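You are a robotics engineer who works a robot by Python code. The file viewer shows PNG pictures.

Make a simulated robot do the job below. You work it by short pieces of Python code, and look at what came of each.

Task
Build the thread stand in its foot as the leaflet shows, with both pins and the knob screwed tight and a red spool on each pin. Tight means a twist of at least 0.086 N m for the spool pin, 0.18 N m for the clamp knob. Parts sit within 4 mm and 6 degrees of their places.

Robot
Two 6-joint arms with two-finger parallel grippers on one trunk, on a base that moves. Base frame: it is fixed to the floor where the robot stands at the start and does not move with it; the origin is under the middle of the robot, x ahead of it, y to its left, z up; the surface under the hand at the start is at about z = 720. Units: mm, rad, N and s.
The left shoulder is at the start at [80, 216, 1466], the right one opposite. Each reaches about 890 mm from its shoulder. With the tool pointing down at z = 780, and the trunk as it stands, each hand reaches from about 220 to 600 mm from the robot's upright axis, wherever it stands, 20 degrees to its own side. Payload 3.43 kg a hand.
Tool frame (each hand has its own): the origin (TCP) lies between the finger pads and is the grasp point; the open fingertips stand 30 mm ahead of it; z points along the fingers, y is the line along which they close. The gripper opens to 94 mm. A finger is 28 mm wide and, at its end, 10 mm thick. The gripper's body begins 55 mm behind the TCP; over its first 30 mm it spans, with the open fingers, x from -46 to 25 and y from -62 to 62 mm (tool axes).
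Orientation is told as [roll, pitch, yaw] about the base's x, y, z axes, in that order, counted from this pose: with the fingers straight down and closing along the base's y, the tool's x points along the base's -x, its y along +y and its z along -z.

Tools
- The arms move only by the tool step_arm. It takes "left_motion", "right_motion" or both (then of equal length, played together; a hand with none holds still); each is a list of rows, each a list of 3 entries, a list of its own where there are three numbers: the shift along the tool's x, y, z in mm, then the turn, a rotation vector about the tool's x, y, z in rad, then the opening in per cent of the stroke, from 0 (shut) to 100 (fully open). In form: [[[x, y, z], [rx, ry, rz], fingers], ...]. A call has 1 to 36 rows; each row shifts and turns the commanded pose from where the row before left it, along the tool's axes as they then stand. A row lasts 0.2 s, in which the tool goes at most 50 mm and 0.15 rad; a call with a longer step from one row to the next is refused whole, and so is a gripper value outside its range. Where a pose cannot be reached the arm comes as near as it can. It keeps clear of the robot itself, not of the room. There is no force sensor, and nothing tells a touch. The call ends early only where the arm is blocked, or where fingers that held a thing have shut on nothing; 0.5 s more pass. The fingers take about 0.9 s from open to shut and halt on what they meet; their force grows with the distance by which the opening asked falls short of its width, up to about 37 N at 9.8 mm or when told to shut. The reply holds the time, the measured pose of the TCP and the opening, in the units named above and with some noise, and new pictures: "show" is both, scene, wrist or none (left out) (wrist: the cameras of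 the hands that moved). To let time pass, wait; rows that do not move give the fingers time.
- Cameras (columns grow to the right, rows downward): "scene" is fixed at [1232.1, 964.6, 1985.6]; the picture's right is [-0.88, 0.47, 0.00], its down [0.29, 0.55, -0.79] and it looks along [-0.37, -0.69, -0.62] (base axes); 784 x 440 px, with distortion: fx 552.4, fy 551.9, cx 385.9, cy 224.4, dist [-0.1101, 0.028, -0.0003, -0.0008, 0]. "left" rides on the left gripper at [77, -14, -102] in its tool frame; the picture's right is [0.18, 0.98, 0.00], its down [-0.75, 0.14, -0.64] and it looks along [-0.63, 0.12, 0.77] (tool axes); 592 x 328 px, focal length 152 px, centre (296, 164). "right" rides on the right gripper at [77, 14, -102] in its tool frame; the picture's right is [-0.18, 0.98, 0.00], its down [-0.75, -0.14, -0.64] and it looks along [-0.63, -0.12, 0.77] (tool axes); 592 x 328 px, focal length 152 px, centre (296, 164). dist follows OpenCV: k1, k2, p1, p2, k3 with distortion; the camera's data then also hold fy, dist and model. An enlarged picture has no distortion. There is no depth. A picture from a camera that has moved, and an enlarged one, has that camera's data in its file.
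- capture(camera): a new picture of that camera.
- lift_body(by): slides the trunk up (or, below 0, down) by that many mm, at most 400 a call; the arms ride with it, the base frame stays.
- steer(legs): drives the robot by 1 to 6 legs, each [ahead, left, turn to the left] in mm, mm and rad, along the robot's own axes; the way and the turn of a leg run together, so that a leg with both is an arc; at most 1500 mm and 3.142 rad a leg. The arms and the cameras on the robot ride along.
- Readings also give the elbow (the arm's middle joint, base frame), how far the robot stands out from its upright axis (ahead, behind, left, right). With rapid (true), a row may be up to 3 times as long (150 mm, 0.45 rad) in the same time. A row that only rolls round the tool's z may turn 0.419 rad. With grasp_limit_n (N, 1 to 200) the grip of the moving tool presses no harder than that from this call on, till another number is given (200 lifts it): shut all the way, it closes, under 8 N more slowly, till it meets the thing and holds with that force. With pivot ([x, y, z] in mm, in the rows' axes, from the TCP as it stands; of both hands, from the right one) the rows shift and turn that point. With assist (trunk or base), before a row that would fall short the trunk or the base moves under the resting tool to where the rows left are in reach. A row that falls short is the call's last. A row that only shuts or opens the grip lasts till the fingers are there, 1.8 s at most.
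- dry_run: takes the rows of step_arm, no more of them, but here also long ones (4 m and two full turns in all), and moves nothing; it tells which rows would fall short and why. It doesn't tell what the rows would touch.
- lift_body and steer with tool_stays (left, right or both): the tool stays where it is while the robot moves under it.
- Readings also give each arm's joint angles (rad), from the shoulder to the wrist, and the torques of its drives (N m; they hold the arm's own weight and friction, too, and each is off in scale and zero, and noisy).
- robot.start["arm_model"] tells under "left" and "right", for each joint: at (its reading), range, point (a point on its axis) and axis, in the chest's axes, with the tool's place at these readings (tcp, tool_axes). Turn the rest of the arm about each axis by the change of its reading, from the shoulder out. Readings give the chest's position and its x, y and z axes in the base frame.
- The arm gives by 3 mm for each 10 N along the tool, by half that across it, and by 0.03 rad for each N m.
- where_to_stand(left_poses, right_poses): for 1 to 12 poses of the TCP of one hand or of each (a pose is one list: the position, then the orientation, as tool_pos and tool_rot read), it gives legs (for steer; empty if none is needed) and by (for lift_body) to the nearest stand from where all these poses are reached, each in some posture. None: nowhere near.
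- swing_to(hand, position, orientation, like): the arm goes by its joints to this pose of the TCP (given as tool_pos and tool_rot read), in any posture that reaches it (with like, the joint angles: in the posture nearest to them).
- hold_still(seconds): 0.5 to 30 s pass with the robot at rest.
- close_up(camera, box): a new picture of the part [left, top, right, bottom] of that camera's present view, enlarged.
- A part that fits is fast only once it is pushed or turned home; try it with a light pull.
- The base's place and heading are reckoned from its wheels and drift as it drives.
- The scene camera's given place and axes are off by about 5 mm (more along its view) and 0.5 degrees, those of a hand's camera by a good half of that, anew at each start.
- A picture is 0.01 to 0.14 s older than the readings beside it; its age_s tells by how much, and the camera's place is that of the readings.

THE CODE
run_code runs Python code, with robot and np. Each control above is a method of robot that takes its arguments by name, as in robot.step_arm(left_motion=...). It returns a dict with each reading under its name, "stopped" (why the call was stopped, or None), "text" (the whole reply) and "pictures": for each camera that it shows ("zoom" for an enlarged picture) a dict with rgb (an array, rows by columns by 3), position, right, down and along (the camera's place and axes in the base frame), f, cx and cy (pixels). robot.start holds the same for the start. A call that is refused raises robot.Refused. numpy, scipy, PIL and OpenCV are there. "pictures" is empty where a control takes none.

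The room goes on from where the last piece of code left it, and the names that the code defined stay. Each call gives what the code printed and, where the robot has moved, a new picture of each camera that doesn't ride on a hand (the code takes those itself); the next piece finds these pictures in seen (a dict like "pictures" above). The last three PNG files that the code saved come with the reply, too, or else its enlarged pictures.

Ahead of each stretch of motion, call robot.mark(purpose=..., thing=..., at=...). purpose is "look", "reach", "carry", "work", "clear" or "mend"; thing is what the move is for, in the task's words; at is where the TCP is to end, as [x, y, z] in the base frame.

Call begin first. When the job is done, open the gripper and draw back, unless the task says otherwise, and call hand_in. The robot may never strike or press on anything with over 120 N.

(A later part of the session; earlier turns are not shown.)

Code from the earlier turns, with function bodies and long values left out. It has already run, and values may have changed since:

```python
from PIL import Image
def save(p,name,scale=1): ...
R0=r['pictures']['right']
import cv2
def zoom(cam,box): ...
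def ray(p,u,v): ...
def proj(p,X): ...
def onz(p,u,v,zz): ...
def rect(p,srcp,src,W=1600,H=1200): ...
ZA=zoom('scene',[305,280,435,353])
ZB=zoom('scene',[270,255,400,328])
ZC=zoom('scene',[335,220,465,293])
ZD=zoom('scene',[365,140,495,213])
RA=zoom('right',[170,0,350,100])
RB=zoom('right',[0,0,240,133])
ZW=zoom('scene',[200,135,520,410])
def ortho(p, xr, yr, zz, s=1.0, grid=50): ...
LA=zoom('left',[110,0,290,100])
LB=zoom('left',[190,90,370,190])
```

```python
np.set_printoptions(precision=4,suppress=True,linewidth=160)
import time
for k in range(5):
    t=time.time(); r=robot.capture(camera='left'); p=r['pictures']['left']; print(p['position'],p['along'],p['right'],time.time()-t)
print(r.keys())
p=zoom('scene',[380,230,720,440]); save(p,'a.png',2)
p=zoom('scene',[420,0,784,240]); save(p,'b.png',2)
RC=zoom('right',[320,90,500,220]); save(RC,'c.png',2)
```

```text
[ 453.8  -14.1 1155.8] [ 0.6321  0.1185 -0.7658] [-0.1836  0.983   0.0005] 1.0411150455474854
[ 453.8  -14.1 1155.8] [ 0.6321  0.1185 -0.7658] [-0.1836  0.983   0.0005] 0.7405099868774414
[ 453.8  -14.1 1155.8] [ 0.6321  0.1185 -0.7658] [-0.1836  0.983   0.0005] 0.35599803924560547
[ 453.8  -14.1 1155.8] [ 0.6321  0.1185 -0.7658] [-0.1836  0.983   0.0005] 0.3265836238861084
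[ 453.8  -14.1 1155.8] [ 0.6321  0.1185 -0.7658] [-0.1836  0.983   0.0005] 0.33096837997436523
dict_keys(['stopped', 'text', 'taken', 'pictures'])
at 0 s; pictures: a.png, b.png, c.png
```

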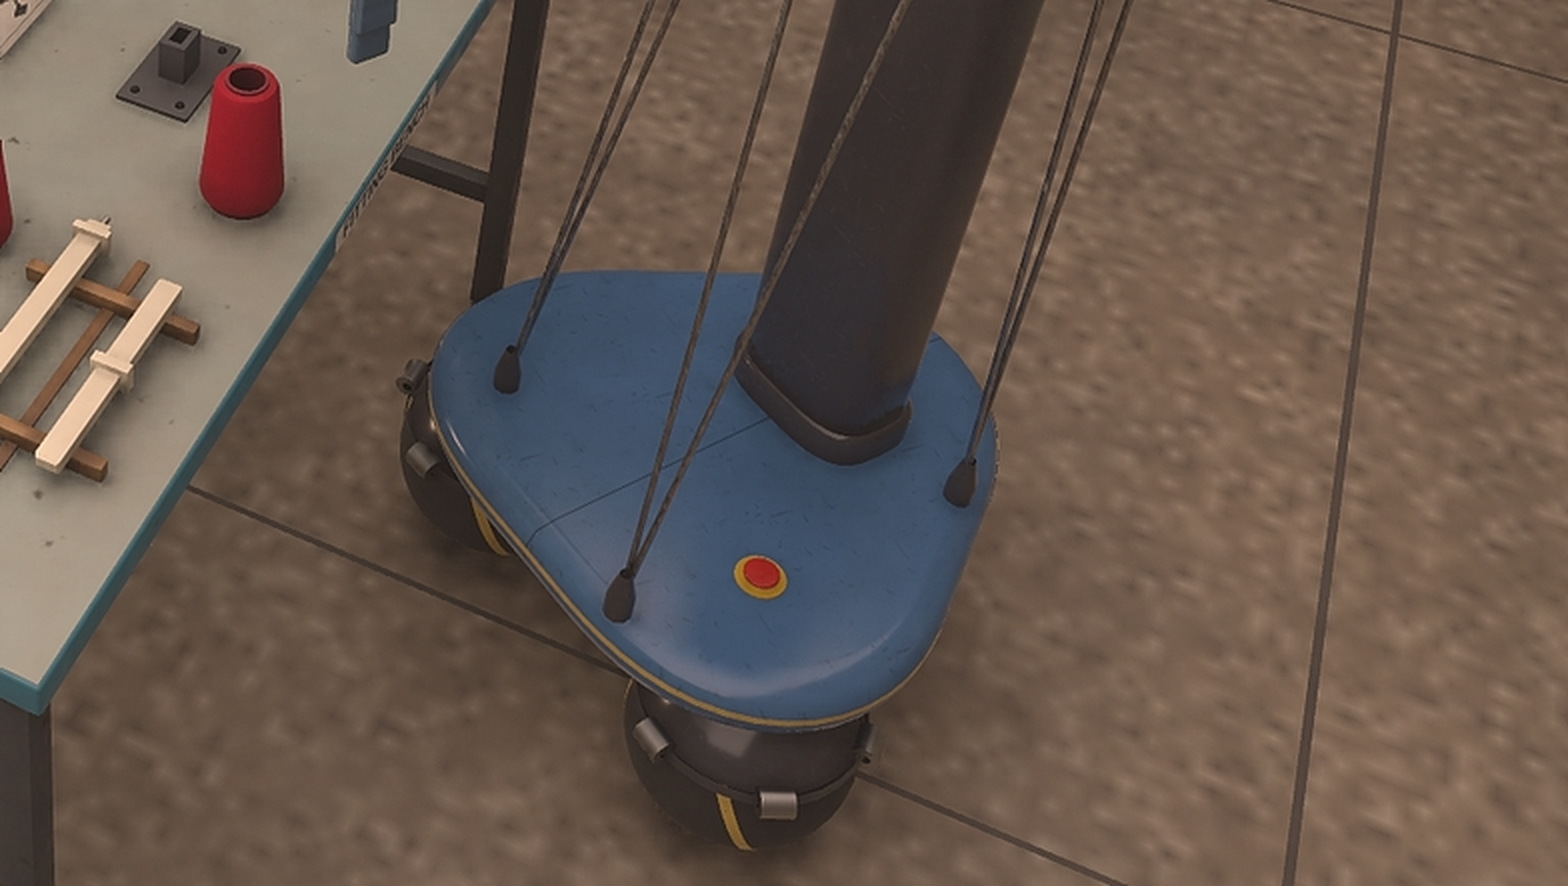

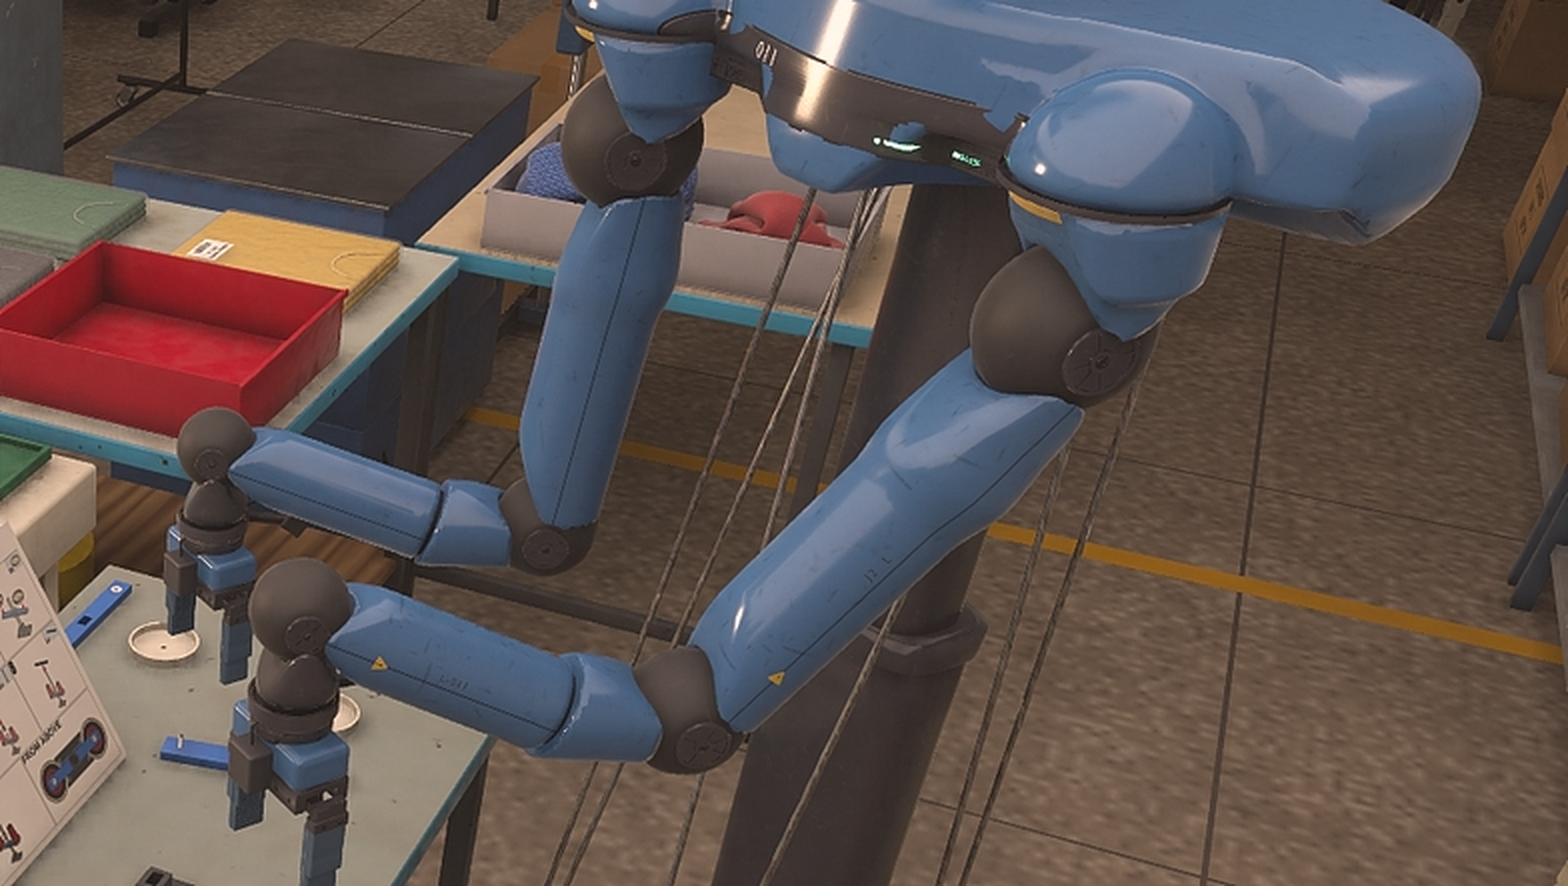

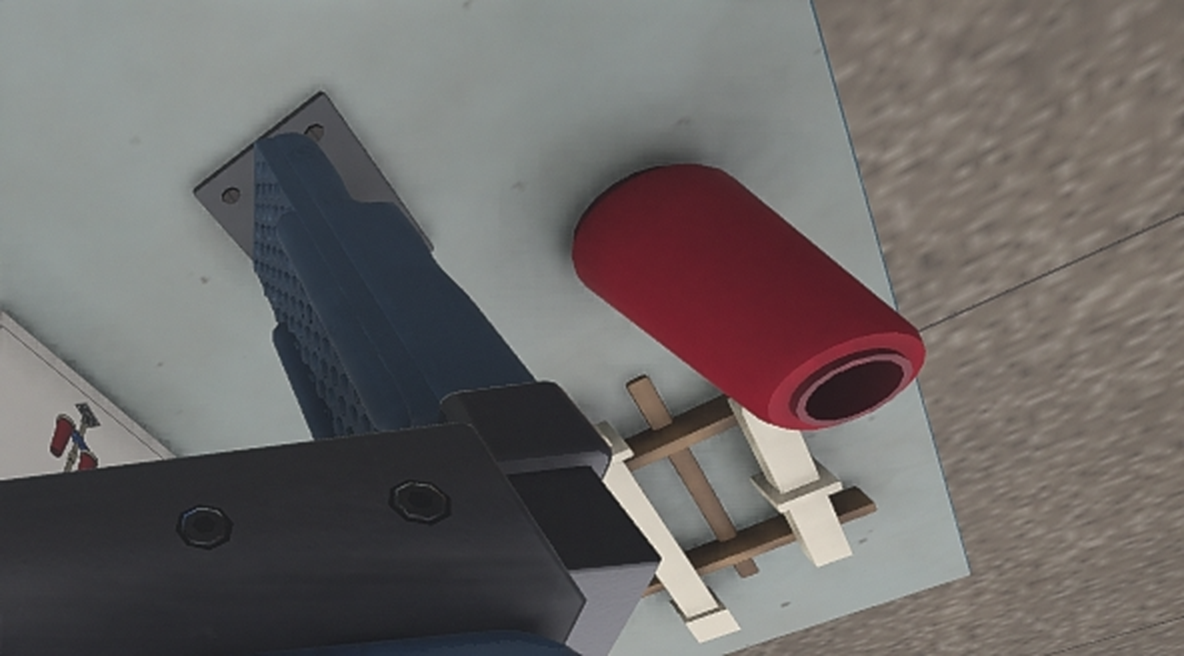

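```python
def mosaic(cam,box,zf=6):
    W,H,f0=(784,440,552.4) if cam=='scene' else (592,328,152.3)
    w,h=W/zf,H/zf
    nx=max(1,int(np.ceil((box[2]-box[0]-w)/(w*0.93)))+1); ny=max(1,int(np.ceil((box[3]-box[1]-h)/(h*0.93)))+1)
    xs=np.linspace(box[0],box[2]-w,nx) if nx>1 else [np.clip((box[0]+box[2]-w)/2,0,W-w)]
    ys=np.linspace(box[1],box[3]-h,ny) if ny>1 else [np.clip((box[1]+box[3]-h)/2,0,H-h)]
    T=[zoom(cam,[float(x),float(y),float(x+w),float(y+h)]) for x in xs for y in ys]
    f=f0*zf
    lo=np.min([[(-t['cx'])/t['f'],(-t['cy'])/t['f']] for t in T],0)
    hi=np.max([[(t['rgb'].shape[1]-t['cx'])/t['f'],(t['rgb'].shape[0]-t['cy'])/t['f']] for t in T],0)
    cx,cy=-lo*f; Wm,Hm=np.ceil((hi-lo)*f).astype(int)
    acc=np.zeros((Hm,Wm,3),np.float32); wt=np.zeros((Hm,Wm),np.float32)
    for t in T:
        s=f/t['f']; M=np.array([[s,0,cx-s*(t['cx']-PIX)],[0,s,cy-s*(t['cy']-PIX)]])
        hh,ww=t['rgb'].shape[:2]
        m=np.minimum(np.minimum(np.arange(hh),np.arange(hh)[::-1])[:,None],np.minimum(np.arange(ww),np.arange(ww)[::-1])[None]).astype(np.float32)
        m=np.clip(m-2,0,20)
        m=cv2.warpAffine(m,M,(Wm,Hm)); acc+=cv2.warpAffine(t['rgb'],M,(Wm,Hm),flags=cv2.INTER_CUBIC)*m[...,None]; wt+=m
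    p={k:np.array(T[0][k],float) for k in ('position','right','down','along')}
    p.update(rgb=(acc/np.maximum(wt,1e-6)[...,None]).clip(0,255).astype(np.uint8),f=f,cx=cx,cy=cy,cam=cam)
    return p
# pixel convention test
PIX=0.0
a=zoom('right',[190,20,290,75]); 
for pix in (0,0.5):
    s=a['f']/R0['f']; M=np.array([[s,0,(a['cx']-pix)-s*(R0['cx']-pix)],[0,s,(a['cy']-pix)-s*(R0['cy']-pix)]])
    b=cv2.warpAffine(R0['rgb'],M,a['rgb'].shape[1::-1],flags=cv2.INTER_CUBIC)
    g1=cv2.GaussianBlur(a['rgb'][...,0].astype(np.float32),(0,0),4); g2=cv2.GaussianBlur(b[...,0].astype(np.float32),(0,0),3)
    print(pix,cv2.findTransformECC(g1,g2,np.eye(2,3,dtype=np.float32),cv2.MOTION_TRANSLATION))
```

```text
0 (0.9923800775498991, array([[ 1.    ,  0.    , -1.1162],
       [ 0.    ,  1.    , -1.3595]], dtype=float32))
0.5 (0.9924701872045808, array([[1.    , 0.    , 1.1148],
       [0.    , 1.    , 0.7563]], dtype=float32))
at 0 s; pictures: 031_zoom.png
```

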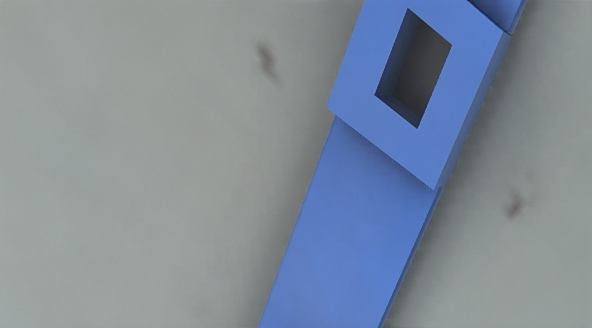

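```python
PIX=0.3
t=time.time()
MS0=mosaic('scene',[210,135,510,405]); print(time.time()-t, MS0['rgb'].shape)
ML0=mosaic('left',[70,0,340,205]); print(time.time()-t)
MR0=mosaic('right',[0,0,490,230]); print(time.time()-t)
Image.fromarray(ortho(MS0,(0,1000),(-900,200),720,1.3,100)).save('a.png')
Image.fromarray(ortho(ML0,(0,1000),(-900,200),720,1.3,100)).save('b.png')
Image.fromarray(ortho(MR0,(0,1000),(-900,200),720,1.3,100)).save('c.png')
```

```text
15.842922925949097 (1656, 1848, 3)
23.258644819259644
42.21289801597595
at 0 s; pictures: a.png, b.png, c.png
```

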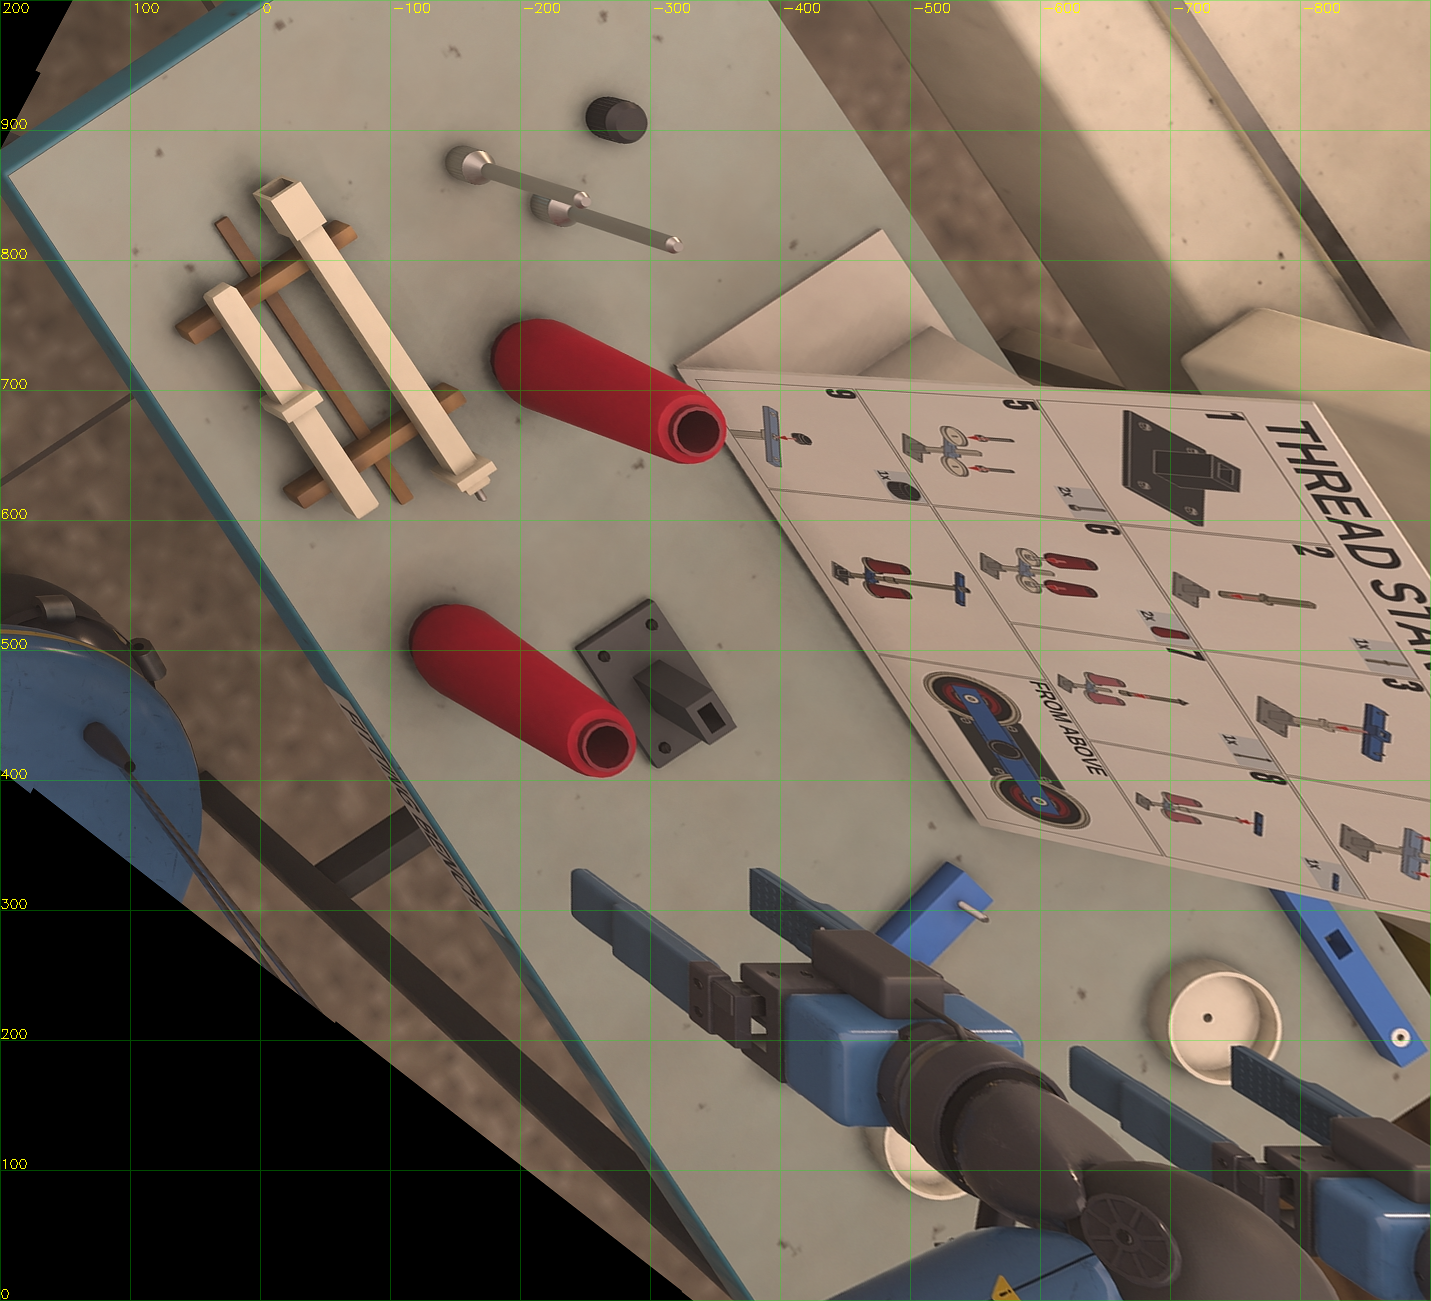

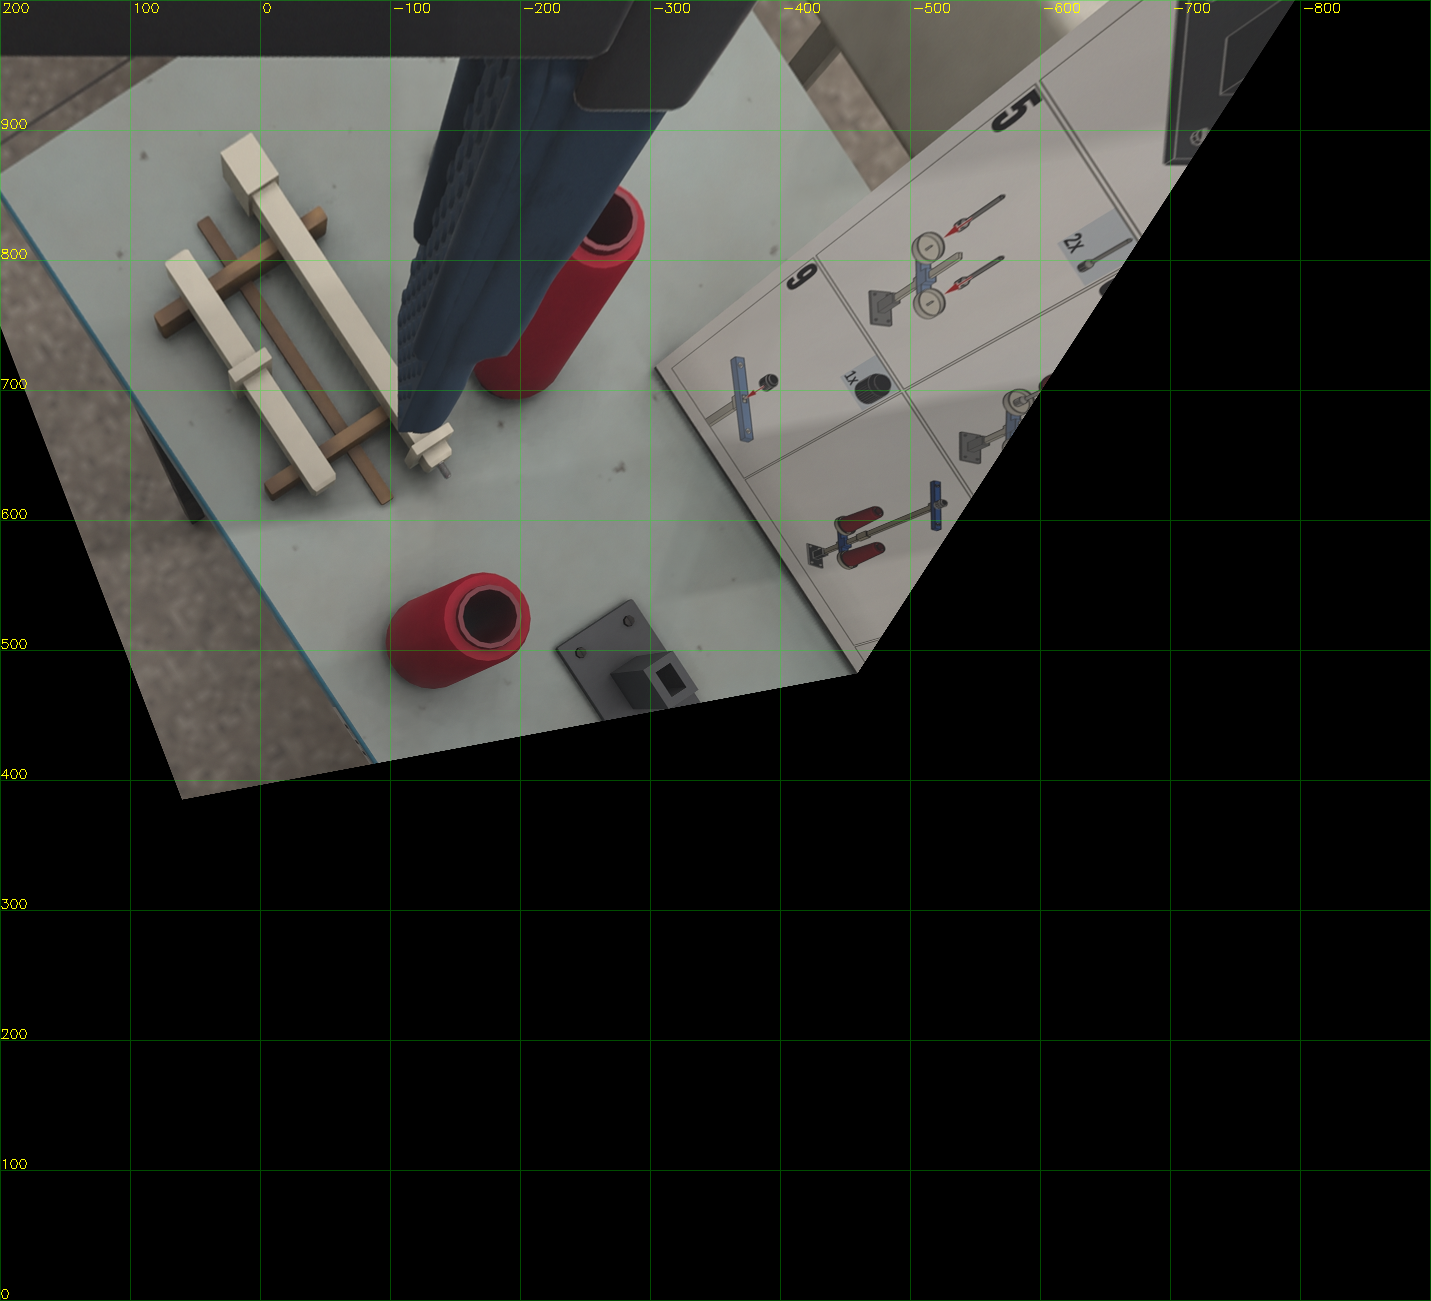

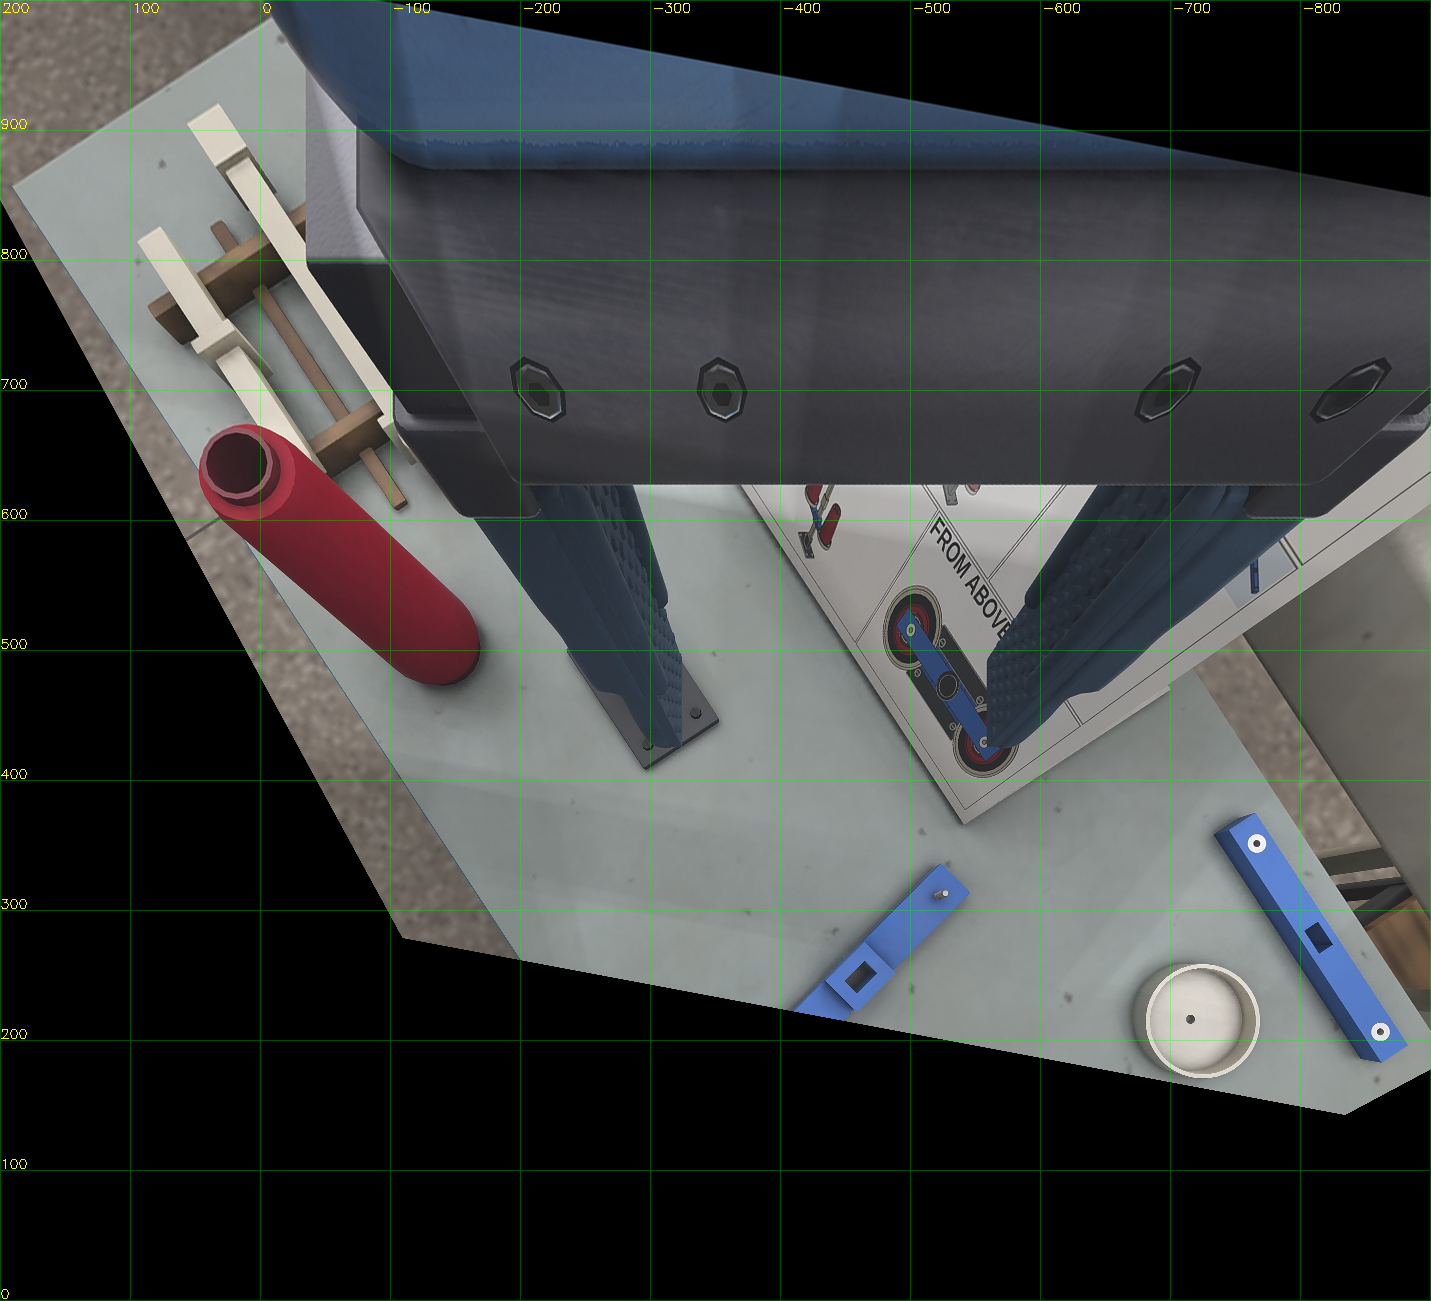

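```python
from scipy.spatial.transform import Rotation as Rot
from scipy.optimize import least_squares
from scipy import ndimage as ndi
R00=np.diag([-1.,1,-1])
def rpy2R(r): return Rot.from_euler('xyz',r).as_matrix()@R00
def R2rpy(R): return Rot.from_matrix(R@R00).as_euler('xyz')
def rv(v): return Rot.from_rotvec(v).as_matrix()
def camR(p):
    M=np.stack([p['right'],p['down'],p['along']],1); U,_,V=np.linalg.svd(M); return U@V
TH=np.radians(33.5); U_=np.array([np.cos(TH),np.sin(TH),0]); N_=np.array([np.sin(TH),-np.cos(TH),0]); Z_=np.array([0,0,1.])
def spots(p,zz=720,xr=(-100,1200),yr=(-950,220),s=1.5,thr=0.022,maxd=2600):
    im=ortho(p,xr,yr,zz,s,0).astype(np.float32)
    g=np.log(im.mean(2)+1)
    d=cv2.GaussianBlur(g,(0,0),5*s)-cv2.GaussianBlur(g,(0,0),1.8*s)
    gs=cv2.GaussianBlur(g,(0,0),0.8*s)
    mx=(d==ndi.maximum_filter(d,int(9*s)))&(d>thr)
    out=[]; ang=np.linspace(0,2*np.pi,32,endpoint=False)
    for i,j in zip(*np.nonzero(mx)):
        if min(i,j)<20*s or i>=g.shape[0]-20*s or j>=g.shape[1]-20*s: continue
        P=np.array([xr[1]-i/s,yr[1]-j/s,zz])
        if not(325<P@N_<875 and -380<P@U_<830): continue
        ring=np.concatenate([gs[(i+rr*s*np.sin(ang)).round().astype(int),(j+rr*s*np.cos(ang)).round().astype(int)] for rr in (8,11)])
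        c=im[(i+9*s*np.sin(ang)).astype(int),(j+9*s*np.cos(ang)).astype(int)].mean(0)
        if ring.std()>0.03 or c.min()<70 or c.max()/c.min()>1.35: continue
        if gs[i,j]>ring.mean()-0.04 or gs[i,j]<ring.mean()-0.6: continue
        di=0.5*(d[i-1,j]-d[i+1,j])/(d[i-1,j]-2*d[i,j]+d[i+1,j]); dj=0.5*(d[i,j-1]-d[i,j+1])/(d[i,j-1]-2*d[i,j]+d[i,j+1])
        P=np.array([xr[1]-(i+di)/s,yr[1]-(j+dj)/s,zz])
        if np.linalg.norm(P-p['position'])>maxd: continue
        uv=proj(p,P); out.append([P[0],P[1],(uv[0]-p['cx'])/p['f'],(uv[1]-p['cy'])/p['f'],d[i,j]])
    return np.array(out).reshape(-1,5)
sS,sL,sR=spots(MS0),spots(ML0),spots(MR0)
print(len(sS),len(sL),len(sR))
for nm,ss,off in (('L',sL,[-2,15]),('R',sR,[-3,8])):
    for q in ss:
        dd=np.linalg.norm(sS[:,:2]+off-q[:2],axis=1); k=dd.argmin()
        print(nm,q[:2].round(1),round(q[4],3),(q[:2]-sS[k,:2]).round(1) if dd[k]<12 else None)
for nm,p in (('left',ML0),('right',MR0)):
    R=rpy2R(robot.start[nm+'_tool_rot']); print(R.T@(p['position']-robot.start[nm+'_tool_pos']),'\n',R.T@camR(p))
print(robot.start['left_tool_rot'],robot.start['left_tool_pos'])
```

```text
25 16 14
L [ 923.6 -376. ] 0.031 [-5.1 14. ]
L [880.3  89.8] 0.146 [-2.4 11.8]
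L [857.  -56.7] 0.037 [-3.  12.2]
L [ 813.3 -439.4] 0.046 None
L [ 807.5 -394.7] 0.11 [-4.4 15.1]
L [804.6 108.1] 0.107 [-2.2 12.1]
L [ 780.5 -338.7] 0.027 [-3.8 14.6]
L [ 774.6 -390. ] 0.039 None
L [ 752.7 -361.9] 0.037 None
L [ 747.5 -355.1] 0.037 None
L [ 742.8 -349.1] 0.038 None
L [674.5  53.3] 0.039 [-2.  12.6]
L [ 640.1 -277.3] 0.148 None
L [578.7 -26.6] 0.044 [-1.9 13.3]
L [ 522.  -280.7] 0.296 None
L [ 501.8 -337.7] 0.066 [-1.8 15.6]
R [874.   75.7] 0.147 [-8.8 -2.2]
R [ 726.6 -236.4] 0.025 None
R [ 716.3 -272.8] 0.022 None
R [ 549.8 -375. ] 0.033 [-6.8  4.5]
R [ 497.6 -349. ] 0.061 [-6.1  4.4]
R [ 382.9 -240.1] 0.03 [-4.3  4.1]
R [ 377.4 -613.4] 0.083 None
R [ 360.3 -508.7] 0.108 [-4.5  7.8]
R [ 326.4 -210.4] 0.028 [-2.9  4. ]
R [ 323.2 -285.1] 0.032 [-3.6  5. ]
R [ 298.6 -375. ] 0.076 None
R [ 239.2 -501.1] 0.112 None
R [ 232.7 -621.6] 0.145 [-2.9 10.4]
R [ 170.2 -858.6] 0.087 None
[  77.2864  -13.7788 -101.4863] 
 [[ 0.1846 -0.7527 -0.632 ]
 [ 0.9828  0.1404  0.1199]
 [-0.0015 -0.6432  0.7657]]
[  77.1127   14.4228 -101.7772] 
 [[-0.1835 -0.7539 -0.6309]
 [ 0.983  -0.1404 -0.1182]
 [ 0.0005 -0.6418  0.7668]]
[-0.001, 0.0, -0.001] [531.1, -0.5, 1054.3]
at 0 s; pictures: none, as the robot has not moved
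```

```python
def crop(p,c,w,h=None,sc=1,grid=0):
    h=h or w; x0=int(round(c[0]-w/2)); y0=int(round(c[1]-h/2))
    M=np.array([[sc,0,-sc*x0],[0,sc,-sc*y0]],float)
    q=dict(p); q['rgb']=cv2.warpAffine(p['rgb'],M,(int(w*sc),int(h*sc)),flags=cv2.INTER_CUBIC)
    q['f']=p['f']*sc; q['cx']=(p['cx']-x0)*sc; q['cy']=(p['cy']-y0)*sc
    return q
def gam(im,g=0.6): return (255*(im/255.)**g).astype(np.uint8)
def sv(im,name): Image.fromarray(im).save(name)
cl=crop(ML0,proj(ML0,robot.start['left_tool_pos']),1500,800); sv(gam(cl['rgb']),'a.png')
cr=crop(MR0,proj(MR0,robot.start['right_tool_pos']),1500,800); sv(gam(cr['rgb']),'b.png')
c1=crop(MS0,proj(MS0,robot.start['left_tool_pos']),250,330,3); c2=crop(MS0,proj(MS0,robot.start['right_tool_pos']),250,330,3)
sv(gam(np.hstack([c1['rgb'],c2['rgb']]),0.8),'c.png')
ML0b=mosaic('left',[170,110,430,240]); cl=crop(ML0b,proj(ML0b,robot.start['left_tool_pos']),1500,800); sv(gam(cl['rgb']),'a.png')
```

```text
at 0 s; pictures: b.png, c.png, a.png
```

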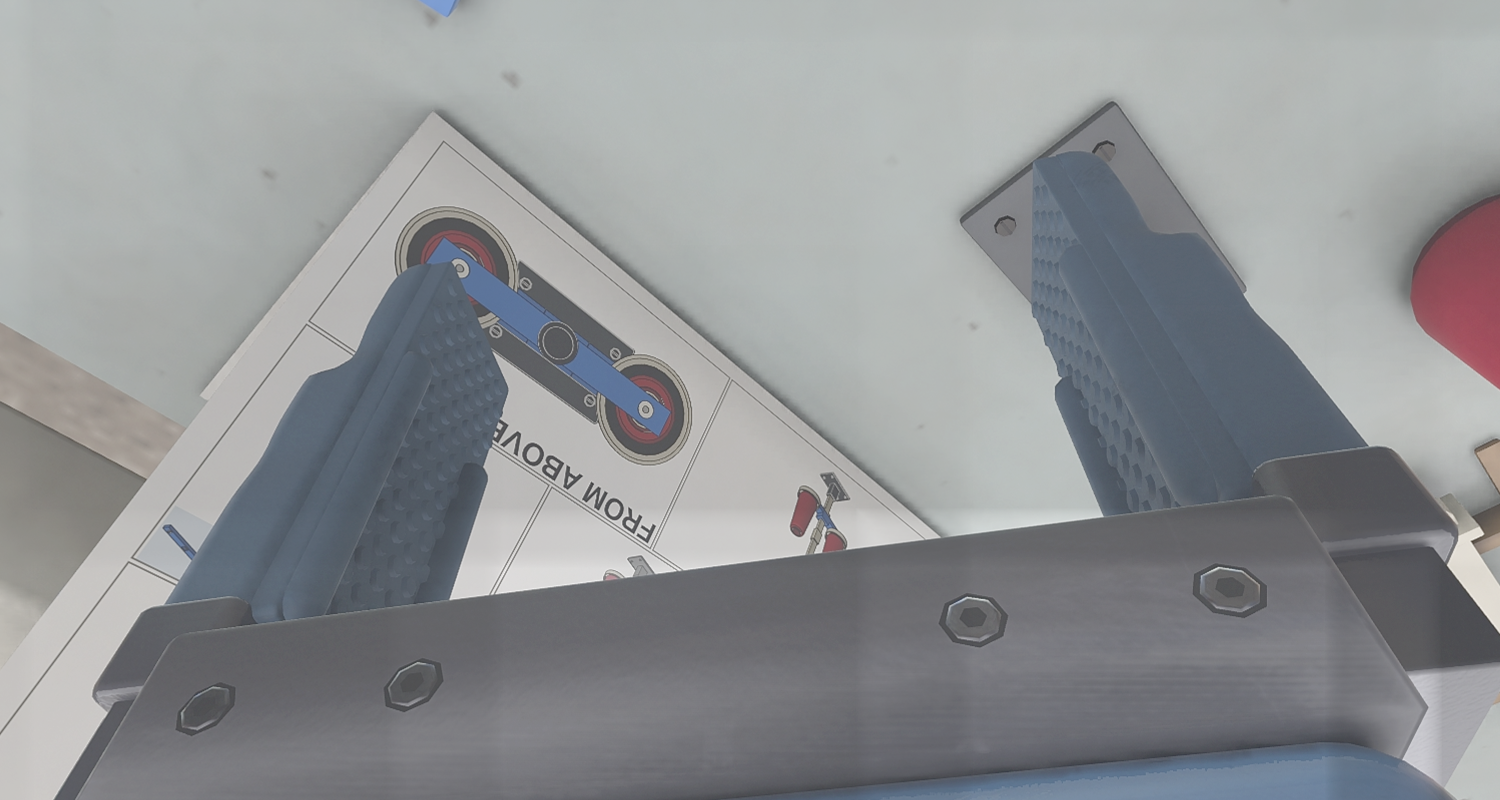

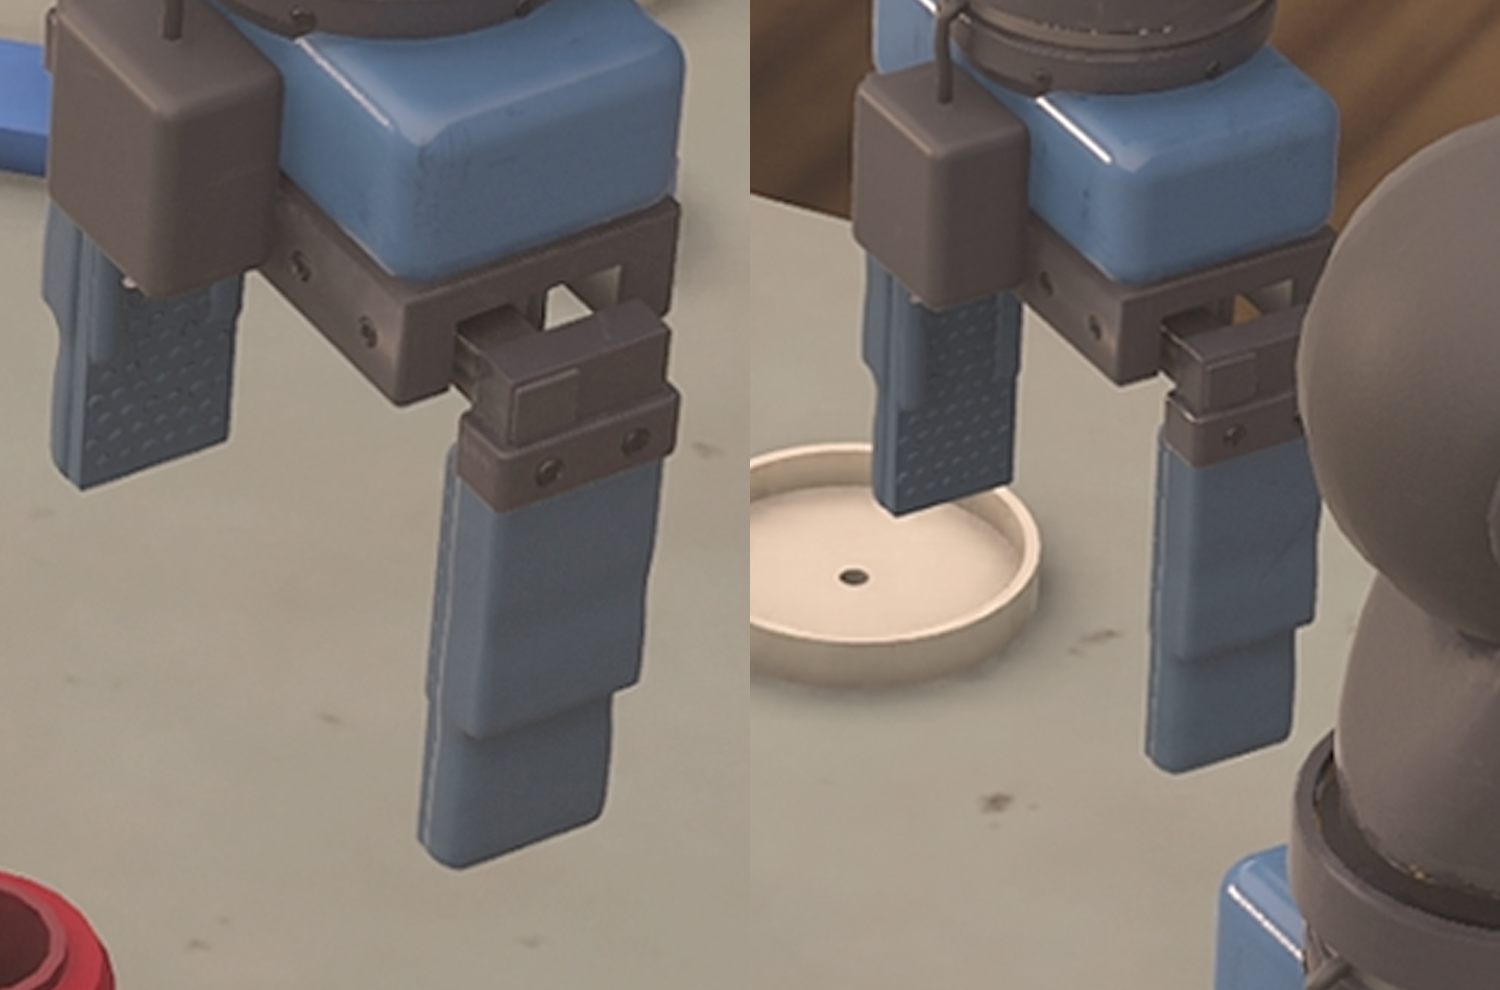

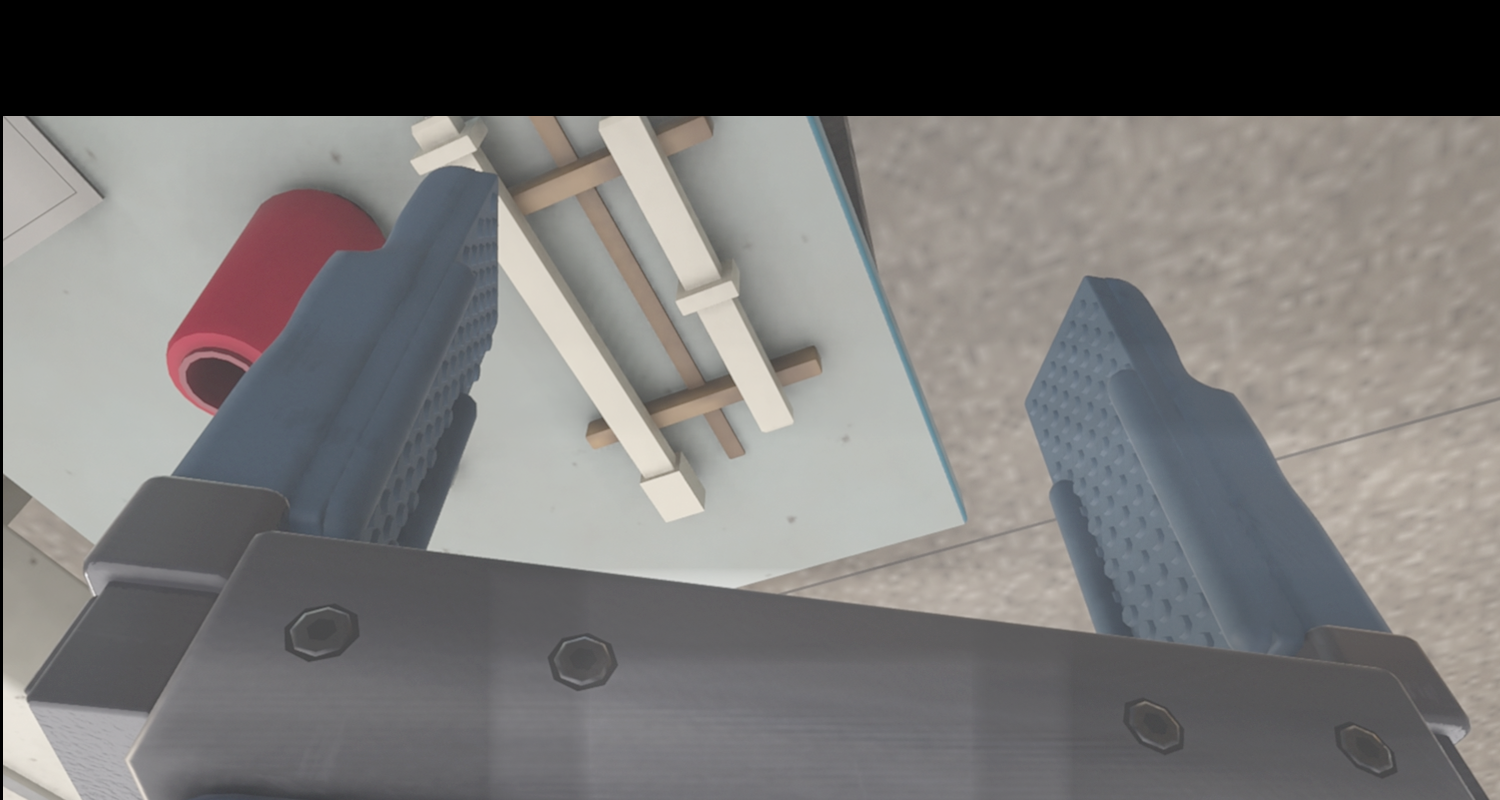

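```python
az=np.arctan2(0.1836,0.983); tl=np.radians(40)
def nomHE(h):
    s=-1 if h=='left' else 1
    rad=np.array([np.cos(az),s*np.sin(az),0]); al=-rad*np.sin(tl)+Z_*np.cos(tl); dn=-rad*np.cos(tl)-Z_*np.sin(tl)
    return np.stack([np.cross(dn,al),dn,al],1), rad*78.5+Z_*-101.7
def T_(R,t):
    T=np.eye(4); T[:3,:3]=R; T[:3,3]=t; return T
def Tv(v): return T_(rv(v[3:6]),v[:3])
inv=np.linalg.inv
def ap(T,P): return np.asarray(P,float)@T[:3,:3].T+T[:3,3]
HE0={h:T_(*nomHE(h)) for h in ('left','right')}
def camT(p): return T_(camR(p),p['position'])
def toolT(p): return camT(p)@inv(HE0[p['cam']])
def nrm(p,u,v): return np.array([(u-p['cx'])/p['f'],(v-p['cy'])/p['f']])
print(toolT(ML0),toolT(MR0))
# gripper features: (kind,sx,sy)
GF={'left':[(('s2',1,-1),nrm(cl,321.5,632)),(('s1',1,-1),nrm(cl,583,661)),(('s1',1,1),nrm(cl,1153.5,726)),(('s2',1,1),nrm(cl,1366,749.5)),(('t',1,-1),nrm(cl,498,175)),(('t',1,1),nrm(cl,1087,276)),(('t',-1,1),nrm(cl,1026,404)),(('t',-1,-1),nrm(cl,497,322))],
 'right':[(('s2',1,-1),nrm(cr,205.5,709)),(('s1',1,-1),nrm(cr,413.5,684.5)),(('s1',1,1),nrm(cr,973.5,620)),(('s2',1,1),nrm(cr,1230,590)),(('t',1,-1),nrm(cr,452,262)),(('t',-1,-1),nrm(cr,508,388)),(('t',1,1),nrm(cr,1033,161)),(('t',-1,1),nrm(cr,1031,307))]}
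GS=[(0,toolT(ML0),[(('t',-1,-1),nrm(c1,82,490)),(('t',1,-1),nrm(c1,229,443)),(('t',-1,1),nrm(c1,418,838)),(('s1',-1,1),nrm(c1,299,266)),(('s2',-1,1),nrm(c1,368,331))]),
    (0,toolT(MR0),[(('t',-1,-1),nrm(c2,145,518)),(('t',1,-1),nrm(c2,263,483)),(('t',-1,1),nrm(c2,396,755)),(('s1',-1,1),nrm(c2,295,283)),(('s2',-1,1),nrm(c2,344,328))])]
SC0=camT(MS0)
PAR={'scene':np.zeros(7),'left':np.zeros(7),'right':np.zeros(7),'zt':np.array([720.]),'g':np.array([25,20,38,-63,13.5,30.])}
VIEWS=[]  # dict(cam,st,T,obs=[(key,xy,sig)])
def addview(p,st):
    v=dict(cam=p['cam'],st=st,T=camT(p),obs=[],id=len(VIEWS)); VIEWS.append(v)
    if p['cam']!='scene': PAR['v%d'%v['id']]=np.zeros(6)
    if st>0 and 'st%d'%st not in PAR: PAR['st%d'%st]=PAR.get('st%d'%(st-1),np.zeros(6)).copy()
    return v
CEN=T_(np.eye(3),[475,-300,720])
def stT(st,P=None):
    P=P or PAR
    return np.eye(4) if st==0 else CEN@Tv(P['st%d'%st])@inv(CEN)
def viewT(v,P=None):
    P=P or PAR
    if v['cam']=='scene': return SC0@Tv(P['scene'])
    return stT(v['st'],P)@v['T']@Tv(P['v%d'%v['id']])@Tv(P[v['cam']])
def gfeat(k,g):
    return np.array([k[1]*g[4],k[2]*47.0,g[5]]) if k[0]=='t' else np.array([k[1]*g[0],k[2]*(g[1] if k[0]=='s1' else g[2]),g[3]])
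def pt(key,P): 
    a=P[key]; return a if len(a)==3 else np.array([a[0],a[1],P['zt'][0]])
def pn(T,X,fs):
    q=(np.asarray(X)-T[:3,3])@T[:3,:3]; return q[...,:2]/q[...,2:]*(1+fs)
SV=np.array([.25,.25,.25,.0007,.0007,.0007])
def resid(P,split=False):
    r={}
    r['pri']=np.concatenate([P['scene']/[5,5,10,.009,.009,.009,.004],P['left']/[3,3,3,.005,.005,.005,.004],P['right']/[3,3,3,.005,.005,.005,.004],(P['zt']-720)/5,(P['g']-[25,20,38,-63,13.5,30])/[2,10,10,10,1,0.7]])
    r['st']=np.concatenate([np.zeros(0)]+[P[k]/[30,30,.3,.0005,.0005,.05] for k in P if k.startswith('st')])
    for h in GF:
        T=HE0[h]@Tv(P[h]); r['g'+h]=np.concatenate([(pn(T,gfeat(k,P['g']),P[h][6])-xy)/(0.003 if k[0]=='t' else 0.001) for k,xy in GF[h]])
    TS=SC0@Tv(P['scene'])
    r['gs']=np.concatenate([(pn(TS,ap(stT(st,P)@T,gfeat(k,P['g'])),P['scene'][6])-xy)/0.0003 for st,T,ob in GS for k,xy in ob])
    for v in VIEWS:
        if v['cam']!='scene': r['p%d'%v['id']]=P['v%d'%v['id']]/SV
        if v['obs']:
            X=np.array([pt(o[0],P) for o in v['obs']]); xy=np.array([o[1] for o in v['obs']]); sg=np.array([o[2] for o in v['obs']])
            r['o%d'%v['id']]=((pn(viewT(v,P),X,P[v['cam']][6])-xy)/sg[:,None]).ravel()
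    return r if split else np.concatenate(list(r.values()))
def solve(keys=None,verbose=True):
    keys=keys or list(PAR); sz=[len(PAR[k]) for k in keys]; ix=np.cumsum([0]+sz)
    def un(x):
        P=dict(PAR); P.update({k:x[ix[i]:ix[i+1]] for i,k in enumerate(keys)}); return P
    s=least_squares(lambda x:resid(un(x)),np.concatenate([PAR[k] for k in keys]),x_scale='jac',loss='soft_l1',f_scale=2,max_nfev=25,ftol=1e-5)
    PAR.update(un(s.x)); sd=np.sqrt(np.diag(np.linalg.pinv(s.jac.T@s.jac,rcond=1e-15))); SD=un(sd)
    if verbose:
        for k in keys:
            if k in('scene','left','right','zt','g') or k.startswith('st'): print(k,PAR[k],'+-',SD[k])
        print({k:round(float(np.sqrt(np.mean(v**2))),2) for k,v in resid(PAR,True).items() if len(v)})
def corr(p,v=None,st=None):
    "picture with calibrated pose, in the world frame"
    c=p['cam']
    T=SC0@Tv(PAR['scene']) if c=='scene' else (viewT(v) if v else stT(ST if st is None else st)@camT(p)@Tv(PAR[c]))
    q=dict(p); q.update(position=T[:3,3],right=T[:3,0],down=T[:3,1],along=T[:3,2],f=p['f']*(1+PAR[c][6]),fs=PAR[c][6]); return q
def addspots(v,ss,off=(0,0),tol=3,fs=0,new=True):
    n=0
    for q in ss:
        ks=[k for k in PAR if k.startswith('P')]
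        dd=np.array([np.linalg.norm(PAR[k]+off-q[:2]) for k in ks]) if ks else np.array([99])
        if dd.min()<tol: k=ks[dd.argmin()]; n+=1
        elif new and dd.min()>8: k='P%d'%len(ks); PAR[k]=q[:2]-off
        else: continue
        T=viewT(v); dist=(np.array([q[0],q[1],720])-T[:3,3])@T[:3,2]
        v['obs'].append((k,q[2:4]*(1+fs),np.hypot((0.12+0.008/q[4])/dist,0.00006 if v['cam']=='scene' else 0.0003)))
    return n
ST=0
vS=addview(MS0,0); vL0=addview(ML0,0); vR0=addview(MR0,0)
addspots(vS,sS); print(addspots(vL0,sL,(-3,13.5),4,new=False),addspots(vR0,sR,(-5,4),8,new=False))
solve()
```

```text
[[  -1.       -0.        0.0003  530.997 ]
 [  -0.        1.        0.0006    0.3733]
 [  -0.0003    0.0006   -1.     1054.1324]
 [   0.        0.        0.        1.    ]] [[  -1.        0.0009   -0.0003  342.8205]
 [   0.0009    1.       -0.0002 -418.1097]
 [   0.0003   -0.0002   -1.      952.7796]
 [   0.        0.        0.        1.    ]]
9 8
scene [ 4.9139 -0.6277 -2.6686 -0.0017  0.001   0.0053 -0.0018] +- [1.3188 1.3493 5.4538 0.0008 0.0007 0.0009 0.0028]
left [-4.0175 -1.2614 -0.6501  0.002  -0.0062 -0.0003 -0.0035] +- [0.1506 0.4821 0.7507 0.0013 0.0013 0.0008 0.0017]
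right [ 0.7299  1.2919 -2.162   0.0016 -0.002   0.0003 -0.0045] +- [0.1374 0.4814 0.7907 0.0013 0.0013 0.0008 0.0024]
zt [718.3055] +- [0.8652]
g [ 23.9168  21.2062  38.6903 -62.8909  13.3882  30.1818] +- [0.3062 0.1309 0.2323 0.7326 0.1529 0.6657]
{'pri': 0.57, 'gleft': 0.58, 'gright': 0.39, 'gs': 0.87, 'o0': 0.18, 'p1': 0.27, 'o1': 0.19, 'p2': 0.3, 'o2': 0.23}
at 0 s; pictures: none, as the robot has not moved
```

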